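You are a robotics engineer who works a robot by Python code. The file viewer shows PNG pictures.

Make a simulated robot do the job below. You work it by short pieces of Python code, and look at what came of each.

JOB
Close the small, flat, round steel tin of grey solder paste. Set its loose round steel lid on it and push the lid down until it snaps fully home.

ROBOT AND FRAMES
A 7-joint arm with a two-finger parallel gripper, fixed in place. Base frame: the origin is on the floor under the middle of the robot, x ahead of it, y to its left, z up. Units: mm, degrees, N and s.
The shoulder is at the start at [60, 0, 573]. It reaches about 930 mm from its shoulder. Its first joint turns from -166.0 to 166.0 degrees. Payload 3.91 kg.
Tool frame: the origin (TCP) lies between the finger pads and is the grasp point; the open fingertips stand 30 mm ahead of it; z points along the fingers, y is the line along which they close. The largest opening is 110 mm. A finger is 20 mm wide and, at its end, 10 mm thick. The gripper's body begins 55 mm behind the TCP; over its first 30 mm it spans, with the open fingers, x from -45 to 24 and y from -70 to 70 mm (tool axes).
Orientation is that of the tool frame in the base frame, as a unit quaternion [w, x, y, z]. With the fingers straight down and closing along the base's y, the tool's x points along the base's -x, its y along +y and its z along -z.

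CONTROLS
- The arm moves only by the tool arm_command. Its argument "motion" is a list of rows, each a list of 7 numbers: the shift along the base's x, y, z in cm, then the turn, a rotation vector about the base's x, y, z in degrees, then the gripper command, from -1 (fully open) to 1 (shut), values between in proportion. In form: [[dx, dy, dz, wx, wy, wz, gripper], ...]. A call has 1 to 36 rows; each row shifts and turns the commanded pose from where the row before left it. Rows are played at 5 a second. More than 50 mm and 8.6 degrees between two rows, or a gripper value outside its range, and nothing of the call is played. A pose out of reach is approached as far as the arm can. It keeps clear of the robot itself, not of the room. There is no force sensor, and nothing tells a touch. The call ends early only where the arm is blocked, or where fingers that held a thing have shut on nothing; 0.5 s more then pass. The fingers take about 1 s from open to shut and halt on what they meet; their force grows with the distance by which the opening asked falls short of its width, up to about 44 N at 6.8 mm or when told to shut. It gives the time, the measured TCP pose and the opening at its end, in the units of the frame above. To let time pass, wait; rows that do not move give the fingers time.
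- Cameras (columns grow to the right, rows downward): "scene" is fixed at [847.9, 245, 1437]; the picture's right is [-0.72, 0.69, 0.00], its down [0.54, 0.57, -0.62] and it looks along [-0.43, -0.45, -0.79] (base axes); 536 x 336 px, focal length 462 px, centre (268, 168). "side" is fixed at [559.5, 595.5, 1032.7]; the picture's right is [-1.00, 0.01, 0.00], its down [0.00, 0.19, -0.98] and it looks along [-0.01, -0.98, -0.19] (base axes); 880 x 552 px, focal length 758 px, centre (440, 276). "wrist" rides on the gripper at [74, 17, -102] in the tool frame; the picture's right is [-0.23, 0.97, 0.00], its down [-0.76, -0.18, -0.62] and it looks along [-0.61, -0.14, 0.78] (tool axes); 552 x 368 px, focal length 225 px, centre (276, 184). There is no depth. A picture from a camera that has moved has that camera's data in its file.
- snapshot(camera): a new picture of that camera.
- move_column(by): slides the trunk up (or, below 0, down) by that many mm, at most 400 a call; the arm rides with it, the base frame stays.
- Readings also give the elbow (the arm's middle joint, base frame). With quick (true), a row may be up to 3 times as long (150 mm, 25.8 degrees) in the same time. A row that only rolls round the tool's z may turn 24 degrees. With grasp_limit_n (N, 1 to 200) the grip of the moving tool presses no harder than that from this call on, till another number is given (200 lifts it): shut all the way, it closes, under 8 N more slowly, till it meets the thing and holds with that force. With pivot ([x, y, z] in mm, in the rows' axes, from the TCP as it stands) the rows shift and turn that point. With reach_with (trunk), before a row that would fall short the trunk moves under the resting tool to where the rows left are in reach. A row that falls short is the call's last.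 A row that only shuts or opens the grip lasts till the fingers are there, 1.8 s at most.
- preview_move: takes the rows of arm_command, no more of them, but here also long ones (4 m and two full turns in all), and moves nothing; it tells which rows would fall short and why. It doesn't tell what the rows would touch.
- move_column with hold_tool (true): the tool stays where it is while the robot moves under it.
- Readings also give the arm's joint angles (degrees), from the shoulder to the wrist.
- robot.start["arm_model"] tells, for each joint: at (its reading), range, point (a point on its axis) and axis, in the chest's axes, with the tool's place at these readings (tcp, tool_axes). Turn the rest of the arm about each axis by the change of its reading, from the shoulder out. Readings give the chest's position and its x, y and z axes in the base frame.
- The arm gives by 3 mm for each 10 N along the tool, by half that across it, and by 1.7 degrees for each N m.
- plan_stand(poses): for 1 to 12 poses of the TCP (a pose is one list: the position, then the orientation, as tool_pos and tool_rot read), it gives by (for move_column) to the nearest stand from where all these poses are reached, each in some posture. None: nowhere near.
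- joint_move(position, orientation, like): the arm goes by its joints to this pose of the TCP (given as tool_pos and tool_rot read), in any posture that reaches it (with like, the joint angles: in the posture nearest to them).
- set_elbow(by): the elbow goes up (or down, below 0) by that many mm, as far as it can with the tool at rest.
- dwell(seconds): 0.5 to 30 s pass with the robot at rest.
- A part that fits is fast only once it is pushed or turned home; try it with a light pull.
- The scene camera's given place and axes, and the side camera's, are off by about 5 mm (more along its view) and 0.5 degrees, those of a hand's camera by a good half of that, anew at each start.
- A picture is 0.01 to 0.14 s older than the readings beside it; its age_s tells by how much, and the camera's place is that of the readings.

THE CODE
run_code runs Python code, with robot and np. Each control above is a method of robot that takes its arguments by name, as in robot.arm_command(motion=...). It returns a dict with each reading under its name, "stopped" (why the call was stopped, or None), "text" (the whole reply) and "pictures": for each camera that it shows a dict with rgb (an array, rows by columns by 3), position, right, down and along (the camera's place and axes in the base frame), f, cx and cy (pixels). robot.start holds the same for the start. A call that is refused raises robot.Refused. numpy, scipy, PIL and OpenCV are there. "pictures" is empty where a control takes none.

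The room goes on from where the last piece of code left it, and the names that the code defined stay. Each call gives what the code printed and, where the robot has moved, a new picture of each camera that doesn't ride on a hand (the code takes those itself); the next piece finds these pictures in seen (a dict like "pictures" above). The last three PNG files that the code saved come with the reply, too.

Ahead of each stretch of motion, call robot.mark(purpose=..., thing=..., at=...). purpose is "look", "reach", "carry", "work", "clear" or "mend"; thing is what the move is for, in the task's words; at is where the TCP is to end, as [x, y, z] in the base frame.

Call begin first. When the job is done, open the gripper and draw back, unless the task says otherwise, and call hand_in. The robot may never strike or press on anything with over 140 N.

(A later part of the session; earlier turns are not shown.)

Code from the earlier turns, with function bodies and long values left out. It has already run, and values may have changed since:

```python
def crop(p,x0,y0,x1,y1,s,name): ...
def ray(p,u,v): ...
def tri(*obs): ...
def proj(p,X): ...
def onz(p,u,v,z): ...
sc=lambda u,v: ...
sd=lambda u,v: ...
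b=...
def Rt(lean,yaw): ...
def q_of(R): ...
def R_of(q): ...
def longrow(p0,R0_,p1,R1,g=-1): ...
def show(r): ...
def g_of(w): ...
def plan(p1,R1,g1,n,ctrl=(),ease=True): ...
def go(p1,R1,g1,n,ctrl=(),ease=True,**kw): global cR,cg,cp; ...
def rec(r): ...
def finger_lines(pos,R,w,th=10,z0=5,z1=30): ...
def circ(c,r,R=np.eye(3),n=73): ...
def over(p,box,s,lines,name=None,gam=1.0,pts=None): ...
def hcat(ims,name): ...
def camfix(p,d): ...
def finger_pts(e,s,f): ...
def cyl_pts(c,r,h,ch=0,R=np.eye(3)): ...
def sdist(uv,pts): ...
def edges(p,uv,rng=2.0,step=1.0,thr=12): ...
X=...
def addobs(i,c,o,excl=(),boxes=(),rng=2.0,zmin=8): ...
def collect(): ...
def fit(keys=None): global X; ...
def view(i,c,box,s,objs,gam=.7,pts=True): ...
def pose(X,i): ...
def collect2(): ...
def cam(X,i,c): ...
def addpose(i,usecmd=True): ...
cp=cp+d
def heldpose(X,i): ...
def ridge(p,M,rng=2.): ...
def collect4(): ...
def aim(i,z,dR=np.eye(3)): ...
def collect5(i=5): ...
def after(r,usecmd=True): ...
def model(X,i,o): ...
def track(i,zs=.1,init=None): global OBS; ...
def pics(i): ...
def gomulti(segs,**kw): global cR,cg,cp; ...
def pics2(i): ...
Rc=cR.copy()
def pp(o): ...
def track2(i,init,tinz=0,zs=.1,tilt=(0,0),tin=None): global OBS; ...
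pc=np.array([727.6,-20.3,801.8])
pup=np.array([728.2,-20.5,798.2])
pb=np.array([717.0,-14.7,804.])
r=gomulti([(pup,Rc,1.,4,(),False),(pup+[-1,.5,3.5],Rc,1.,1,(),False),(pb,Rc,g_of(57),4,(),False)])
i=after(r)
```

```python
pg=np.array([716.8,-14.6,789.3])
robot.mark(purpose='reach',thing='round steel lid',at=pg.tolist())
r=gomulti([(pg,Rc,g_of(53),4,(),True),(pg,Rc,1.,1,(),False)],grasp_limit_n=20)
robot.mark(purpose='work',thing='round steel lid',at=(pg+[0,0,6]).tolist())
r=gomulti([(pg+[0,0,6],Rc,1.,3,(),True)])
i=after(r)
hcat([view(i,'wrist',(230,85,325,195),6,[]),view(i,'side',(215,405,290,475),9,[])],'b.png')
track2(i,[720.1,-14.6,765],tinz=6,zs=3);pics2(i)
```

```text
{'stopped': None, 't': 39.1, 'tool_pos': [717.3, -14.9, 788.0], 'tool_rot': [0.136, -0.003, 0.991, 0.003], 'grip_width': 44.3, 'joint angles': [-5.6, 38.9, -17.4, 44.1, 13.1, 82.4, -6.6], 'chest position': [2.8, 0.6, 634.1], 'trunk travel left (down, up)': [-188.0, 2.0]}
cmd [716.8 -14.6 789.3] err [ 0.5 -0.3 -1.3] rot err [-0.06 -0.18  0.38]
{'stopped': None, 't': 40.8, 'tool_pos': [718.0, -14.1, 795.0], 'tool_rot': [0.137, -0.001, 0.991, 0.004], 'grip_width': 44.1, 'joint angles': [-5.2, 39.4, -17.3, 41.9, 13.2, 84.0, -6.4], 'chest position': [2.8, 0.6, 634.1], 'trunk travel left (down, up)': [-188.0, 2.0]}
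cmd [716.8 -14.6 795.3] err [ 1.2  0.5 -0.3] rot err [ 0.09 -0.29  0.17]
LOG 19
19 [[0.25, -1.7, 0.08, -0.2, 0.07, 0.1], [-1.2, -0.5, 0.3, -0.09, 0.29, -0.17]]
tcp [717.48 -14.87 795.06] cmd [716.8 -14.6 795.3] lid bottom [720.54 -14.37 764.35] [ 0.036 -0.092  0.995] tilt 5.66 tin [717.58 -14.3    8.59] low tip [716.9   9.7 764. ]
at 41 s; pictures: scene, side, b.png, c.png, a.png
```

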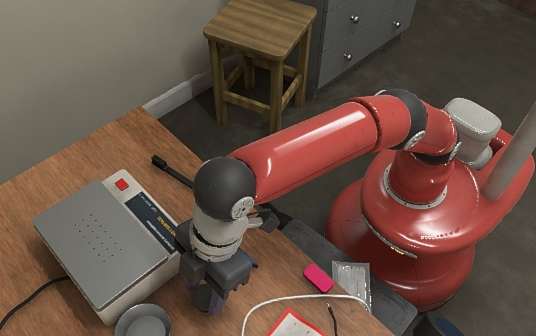

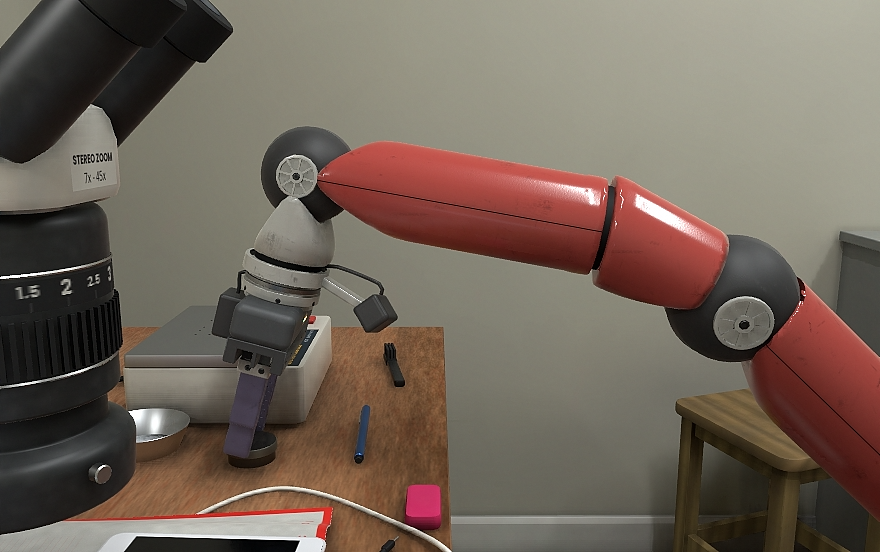

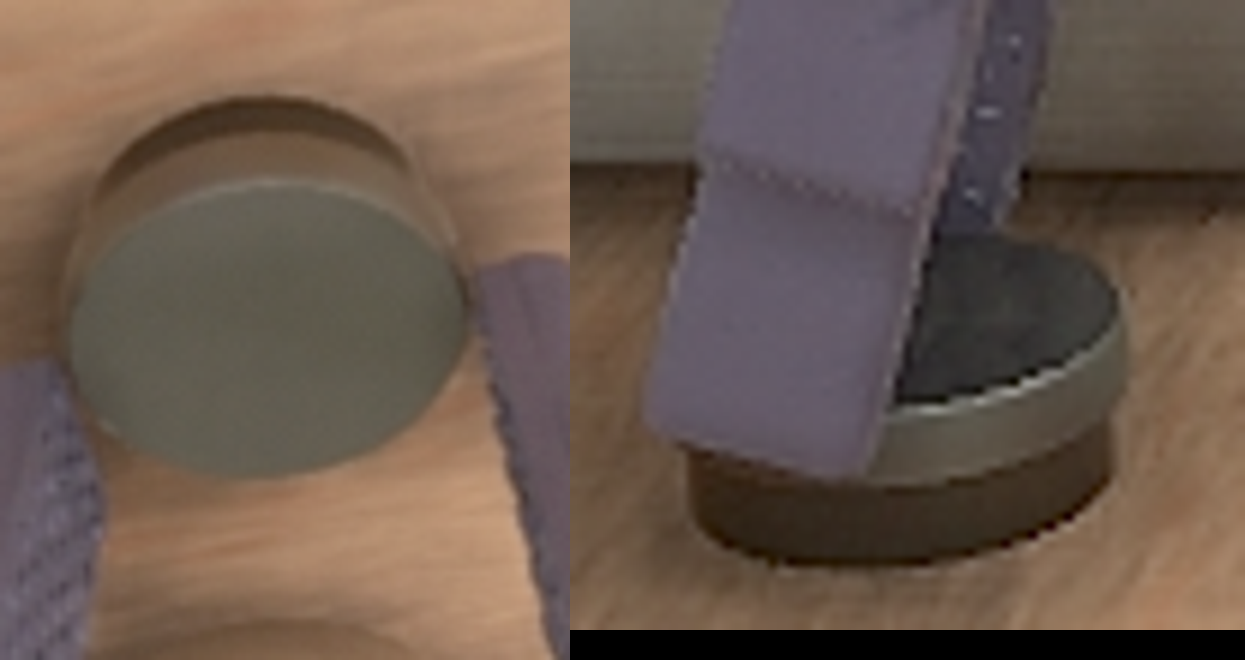

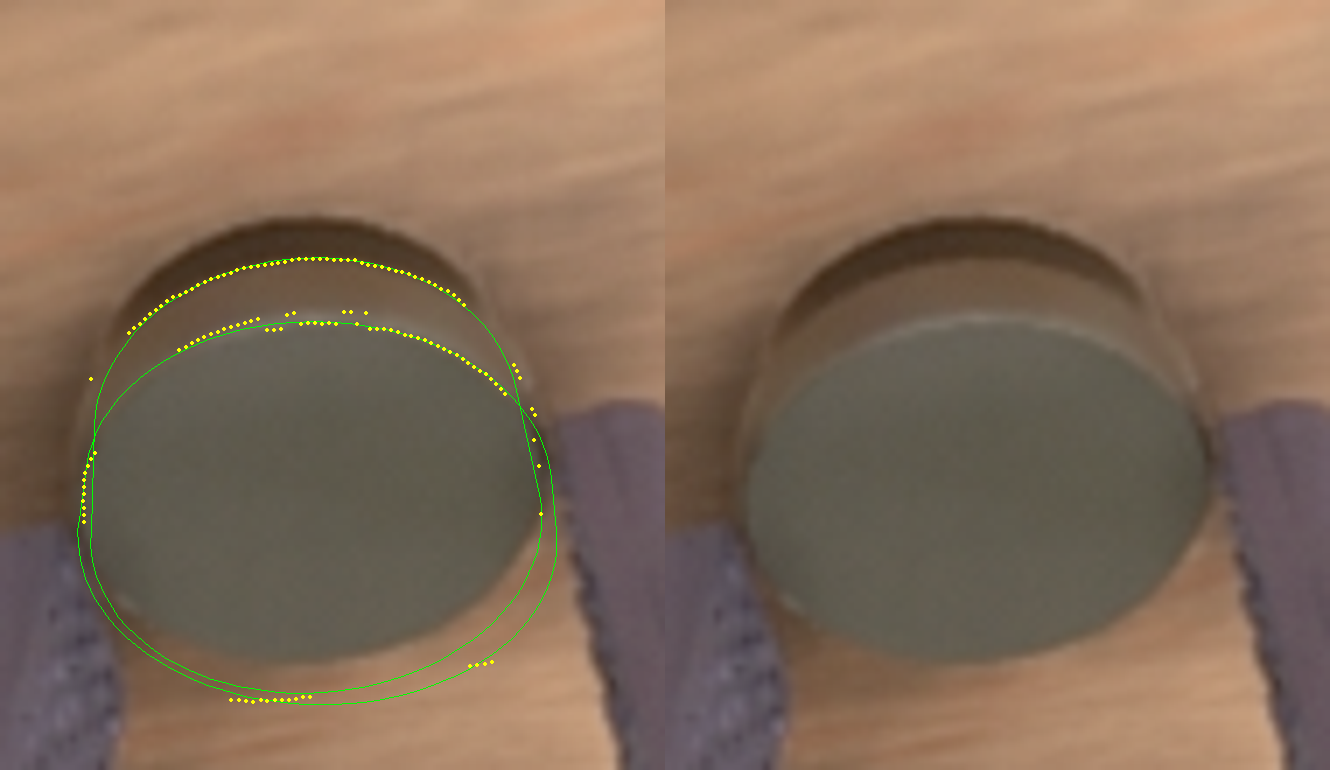

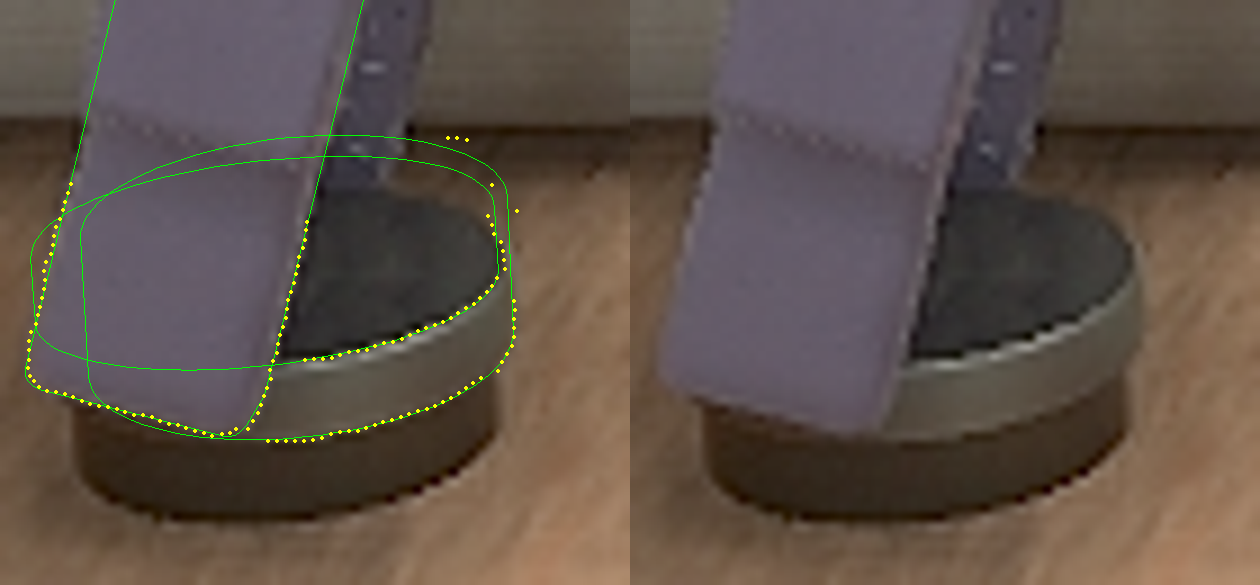

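```python
track2(19,[719.5,-14.6,759],tin=[719.5,-14.6],zs=1);pics2(19)
hcat([view(k,'side',(218,415,286,472),7,[]) for k in (17,18,19)],'b.png')
print(r['text'])
```

```text
tcp [717.46 -14.81 795.06] cmd [716.8 -14.6 795.3] lid bottom [719.24 -14.72 758.99] [-0.004  0.008  1.   ] tilt 0.52 tin [719.38 -14.65  -0.14] low tip [716.9   9.7 764. ]
t: 40.8
tool_pos: [718.0, -14.1, 795.0]
tool_rot: [0.137, -0.001, 0.991, 0.004]
grip_width: 44.1
joint angles: [-5.2, 39.4, -17.3, 41.9, 13.2, 84.0, -6.4]
elbow: [326.4, 12.4, 901.3]
joints allow a turn about the tool's z of: [190.0, -170.0]
trunk travel left (down, up): [-188.0, 2.0]
chest position: [2.8, 0.6, 634.1]
chest axes: [[1.0, 0.0, -0.0032], [0.0, 1.0, -0.0011], [0.0032, 0.0011, 1.0]]
at 41 s; pictures: c.png, a.png, b.png
```

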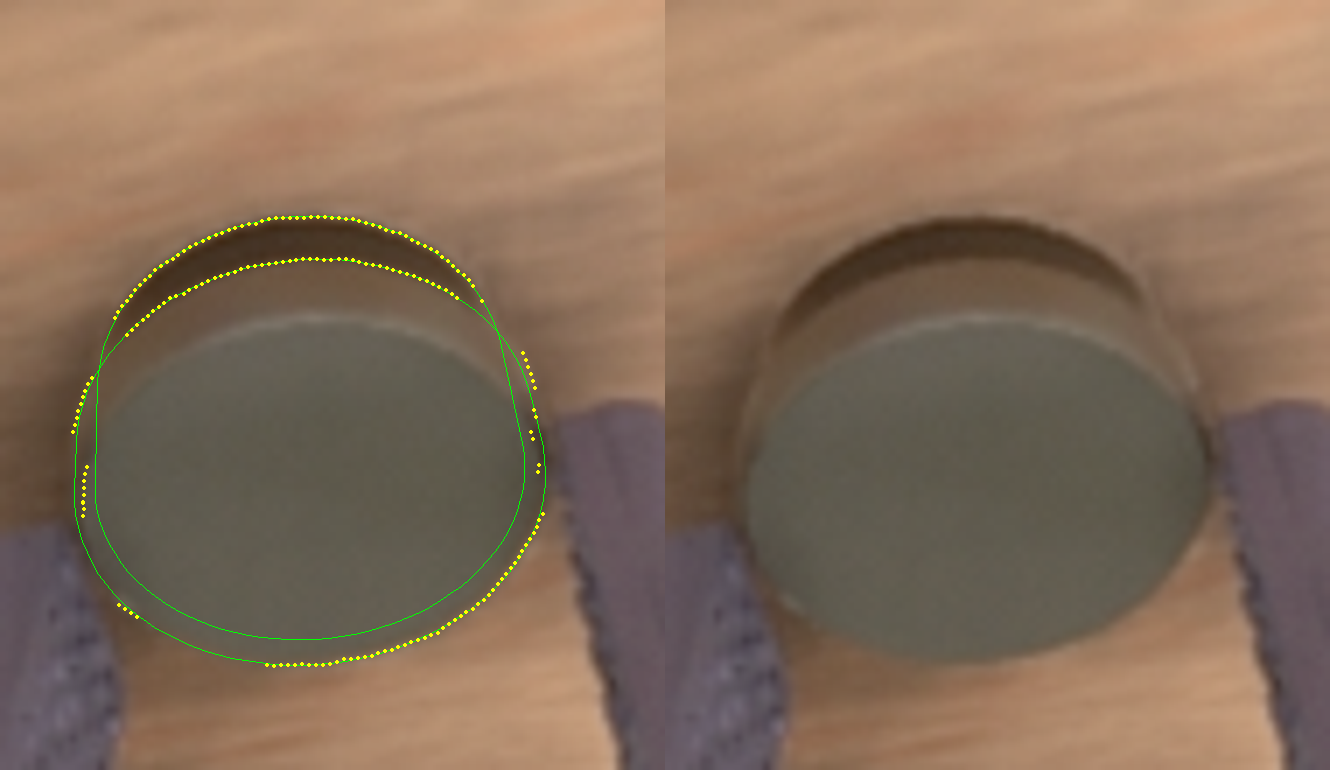

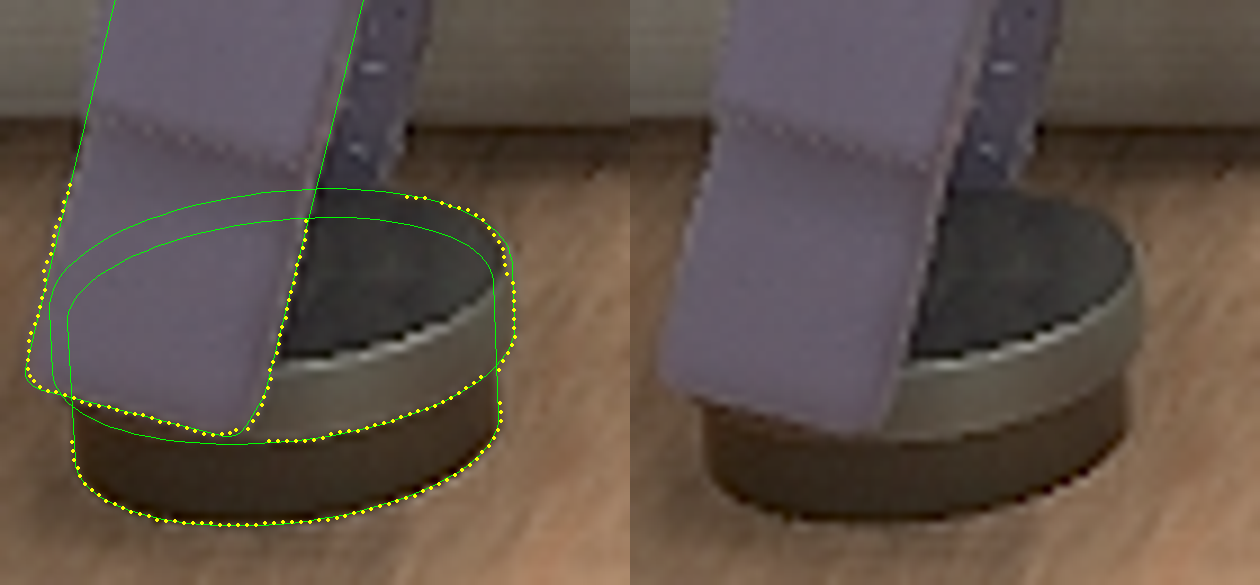

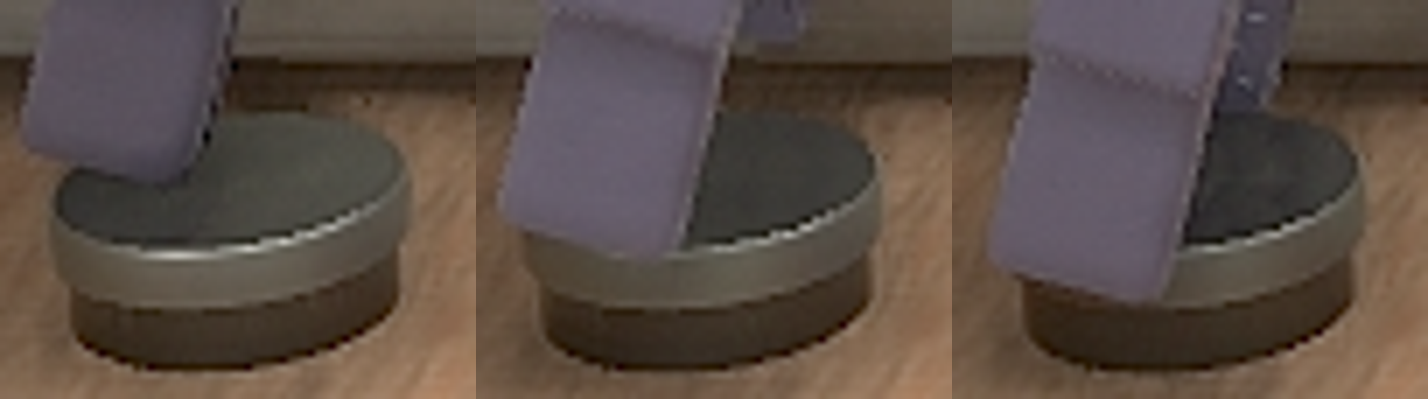

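```python
pg=np.array([716.0,-14.6,787.3])
robot.mark(purpose='mend',thing='round steel lid',at=pg.tolist())
r=gomulti([(cp,Rc,g_of(51),1,(),False),(pg,Rc,g_of(51),3,(),True),(pg,Rc,1.,1,(),False)],grasp_limit_n=200)
i=after(r);track2(i,[719.3,-14.7,759],zs=.3)
robot.mark(purpose='work',thing='round steel lid',at=(pg+[0,0,5]).tolist())
r=gomulti([(pg+[0,0,5],Rc,1.,3,(),True)])
i=after(r)
hcat([view(k,'side',(215,405,290,475),9,[]) for k in (i-1,i)],'b.png')
hcat([view(k,'wrist',(230,85,325,195),6,[]) for k in (i-1,i)],'c.png')
```

```text
{'stopped': None, 't': 43.0, 'tool_pos': [715.1, -15.0, 787.3], 'tool_rot': [0.138, -0.001, 0.99, 0.004], 'grip_width': 43.6, 'joint angles': [-5.7, 38.1, -17.3, 45.7, 13.0, 81.5, -6.8], 'chest position': [2.5, 0.6, 634.2], 'trunk travel left (down, up)': [-188.0, 2.0]}
cmd [716.  -14.6 787.3] err [-0.9 -0.4  0. ] rot err [ 0.09 -0.42  0.17]
LOG 20
20 [[-1.38, -1.3, -0.2, 0.03, 0.12, 0.1], [0.9, 0.4, 0.0, -0.09, 0.42, -0.17]]
tcp [714.84 -15.21 787.25] cmd [716.  -14.6 787.3] lid bottom [718.65 -15.17 759.13] [-0.003 -0.002  1.   ] tilt 0.21 tin [718.87 -15.02  -0.06] low tip [714.3   9.1 756.2]
{'stopped': None, 't': 44.4, 'tool_pos': [715.4, -14.6, 791.7], 'tool_rot': [0.138, -0.001, 0.99, 0.004], 'grip_width': 43.6, 'joint angles': [-5.5, 38.6, -17.2, 44.0, 13.0, 82.8, -6.6], 'chest position': [2.8, 0.6, 634.1], 'trunk travel left (down, up)': [-188.0, 2.0]}
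cmd [716.  -14.6 792.3] err [-0.6  0.  -0.6] rot err [ 0.09 -0.42  0.17]
LOG 21
21 [[1.82, 0.8, 0.7, -0.14, 0.06, 0.07], [0.6, 0.0, 0.6, -0.09, 0.42, -0.17]]
at 44 s; pictures: scene, side, b.png, c.png
```

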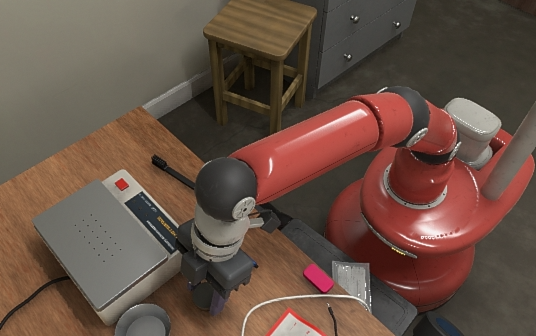

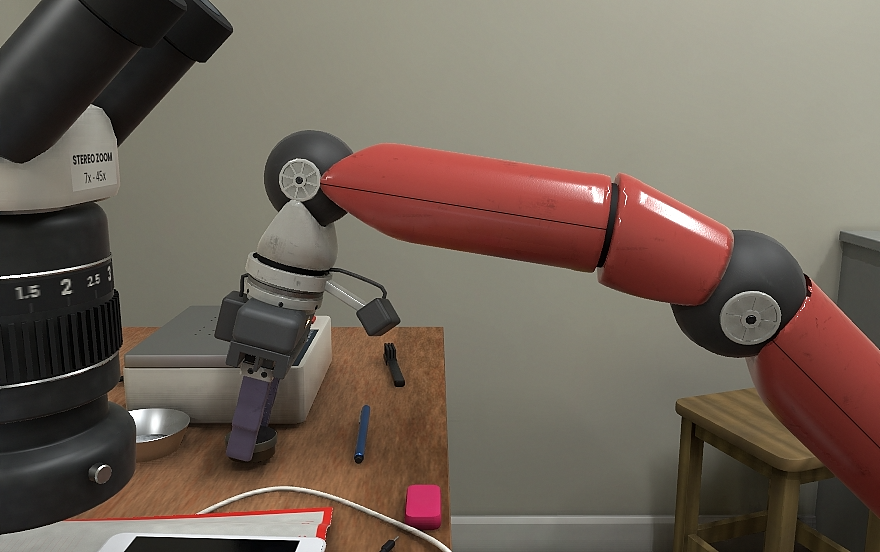

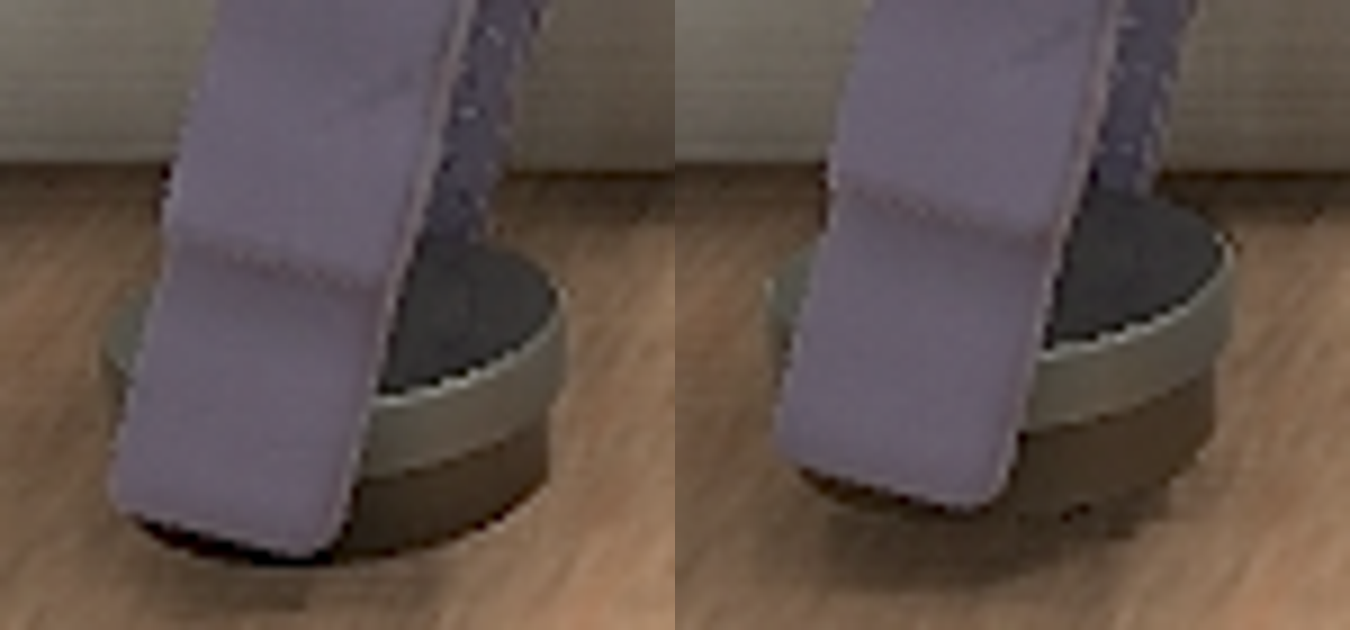

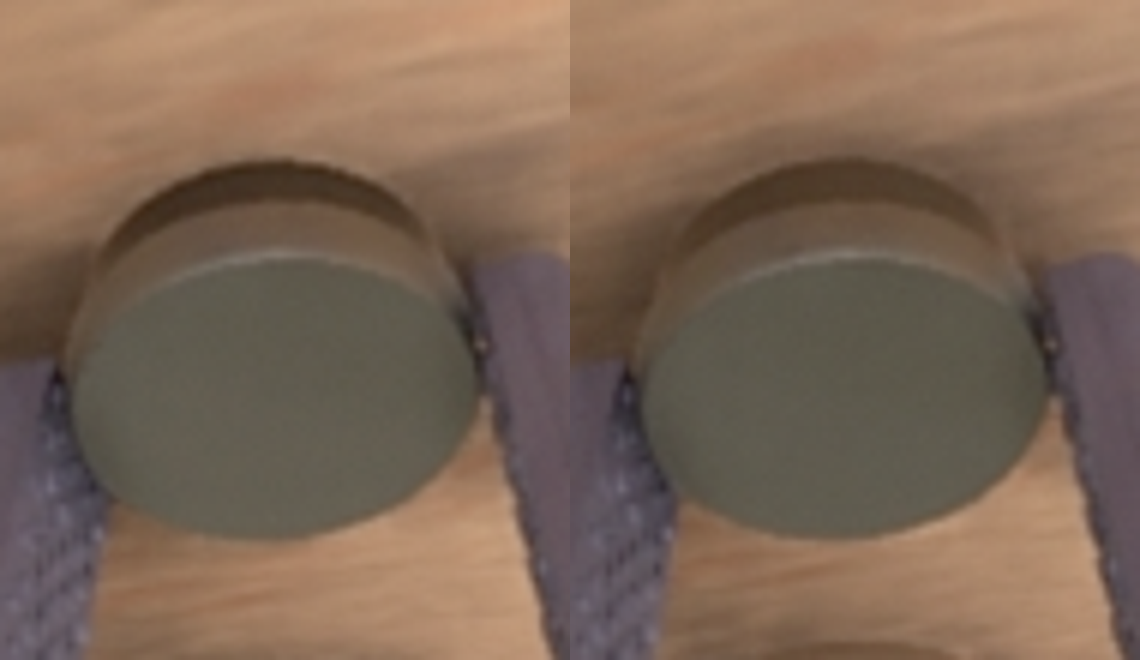

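```python
pc=pg+[0,0,-0.2]
robot.mark(purpose='work',thing='tin of solder paste',at=pc.tolist())
r=gomulti([(pc,Rc,1.,2,(),False),(*pp(9),1.,4,(),False),(pc,Rc,1.,3,(),False)])
pe=np.array([650,-12,865.])
robot.mark(purpose='clear',thing='tin of solder paste',at=pe.tolist())
pm=np.array([700,-14,820.])
r=gomulti([(pc,Rc,g_of(60),1,(),False),(pm,Rc,g_of(68),4,(pc+[0,0,8],),False),(pe,Rc,-1.,6,(pm+[-25,1,32],pe),False)])
i=after(r)
track2(i,[718.9,-15,759]);
hcat([view(i,'side',(220,415,290,475),9,['held','tin']),view(i,'side',(220,415,290,475),9,[])],'a.png')
u=proj(cam(X,i,'wrist'),np.array([719,-15,760.])).astype(int);b=(int(u[0]-35),int(u[1]-35),int(u[0]+35),int(u[1]+35))
hcat([view(i,'wrist',b,8,['held','tin']),view(i,'scene',(180,270,235,325),10,[])],'c.png')
```

```text
{'stopped': None, 't': 46.6, 'tool_pos': [716.0, -14.9, 787.1], 'tool_rot': [0.138, 0.001, 0.99, 0.004], 'grip_width': 43.6, 'joint angles': [-5.6, 38.4, -17.1, 45.2, 13.0, 81.8, -6.6], 'chest position': [2.6, 0.6, 634.0], 'trunk travel left (down, up)': [-188.0, 2.0]}
cmd [716.  -14.6 787.1] err [ 0.  -0.3  0. ] rot err [ 0.12 -0.42 -0.06]
{'stopped': None, 't': 49.4, 'tool_pos': [648.9, -13.1, 865.3], 'tool_rot': [0.136, 0.0, 0.991, 0.0], 'grip_width': 109.4, 'joint angles': [-7.7, 27.4, -17.7, 50.3, 10.1, 87.5, -6.2], 'chest position': [2.4, 0.6, 634.2], 'trunk travel left (down, up)': [-188.0, 2.0]}
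cmd [650. -12. 865.] err [-1.1 -1.1  0.3] rot err [-0.35 -0.18 -0.  ]
LOG 22
22 [[0.24, -0.7, 0.81, -0.08, -0.12, 0.25], [1.1, 1.1, -0.3, 0.35, 0.18, 0.0]]
Traceback (most recent call last):
  File "code40", line 10, in <module>
    track2(i,[718.9,-15,759]);
    ~~~~~~^^^^^^^^^^^^^^^^^^^
  File "code33", line 5, in track2
    X['tin%d'%i]=X['tin%d'%(i-1)].copy();X['tin%d'%i][2]=tinz
                 ~^^^^^^^^^^^^^^^
KeyError: 'tin21'
at 49 s; pictures: scene, side
```

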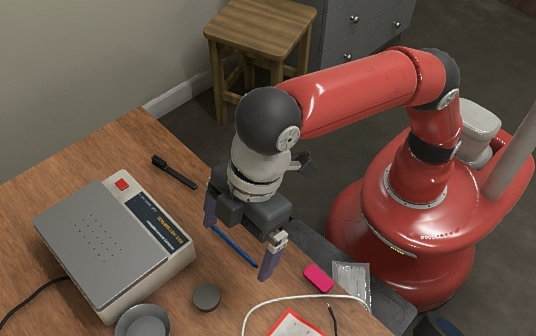

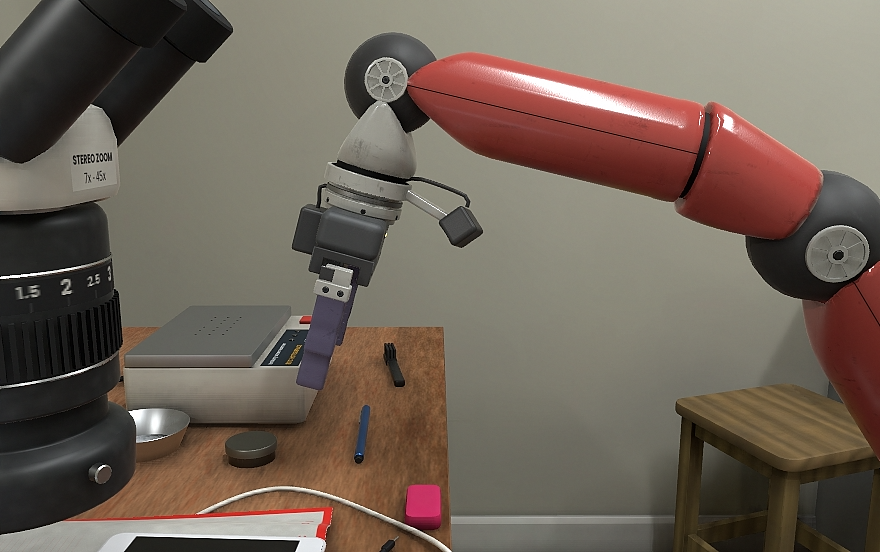

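```python
X['tin21']=X['tin20'].copy();i=22
track2(i,[719.8,-15,759],tin=[719.8,-15]);
hcat([view(i,'side',(220,415,290,475),9,['held','tin']),view(i,'side',(220,415,290,475),9,[])],'a.png')
u=proj(cam(X,i,'wrist'),np.array([719,-15,760.])).astype(int);b=(int(u[0]-35),int(u[1]-35),int(u[0]+35),int(u[1]+35))
hcat([view(i,'wrist',b,8,['held','tin']),view(i,'scene',(180,270,235,325),10,[])],'c.png')
```

```text
tcp [649.27 -12.86 865.66] cmd [650. -12. 865.] lid bottom [719.41 -14.92 758.96] [0.002 0.005 1.   ] tilt 0.3 tin [719.5  -14.74  -0.01] low tip [648.7  44.2 834.5]
at 49 s; pictures: a.png, c.png
```

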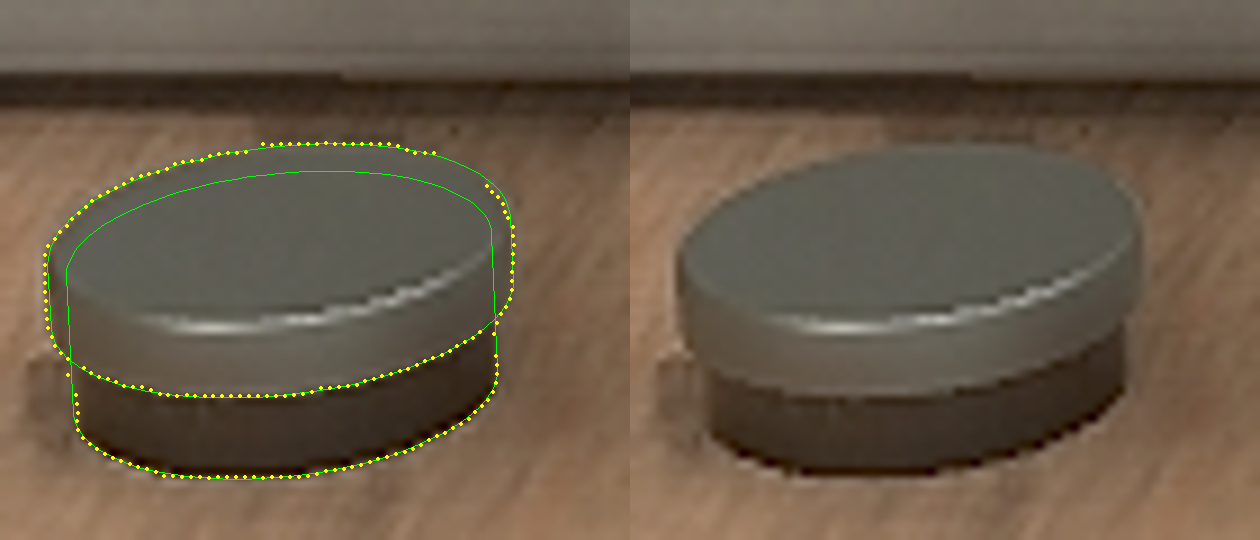

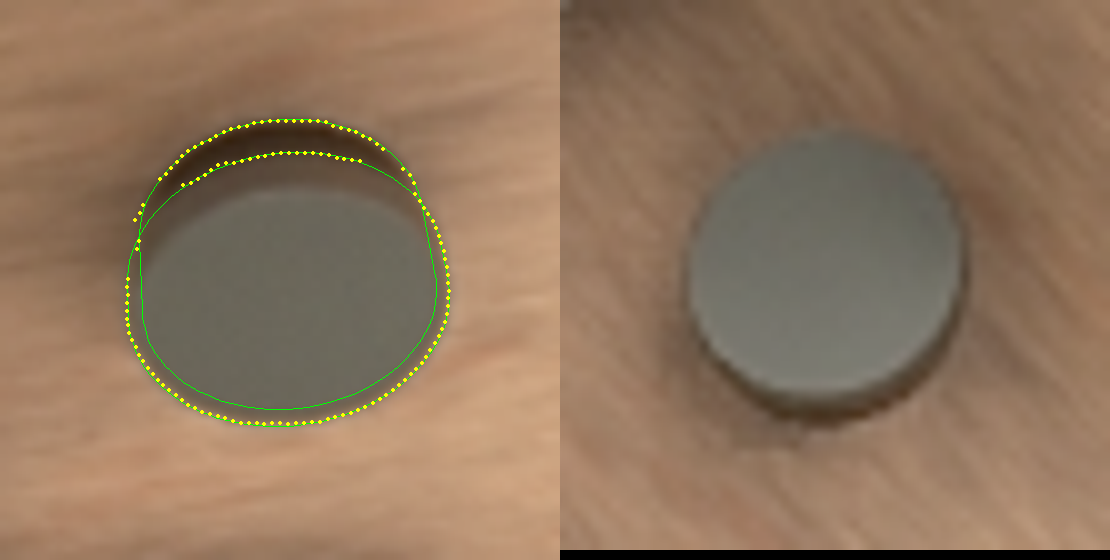

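Request:
hand_in()

```text
Handed in.
```

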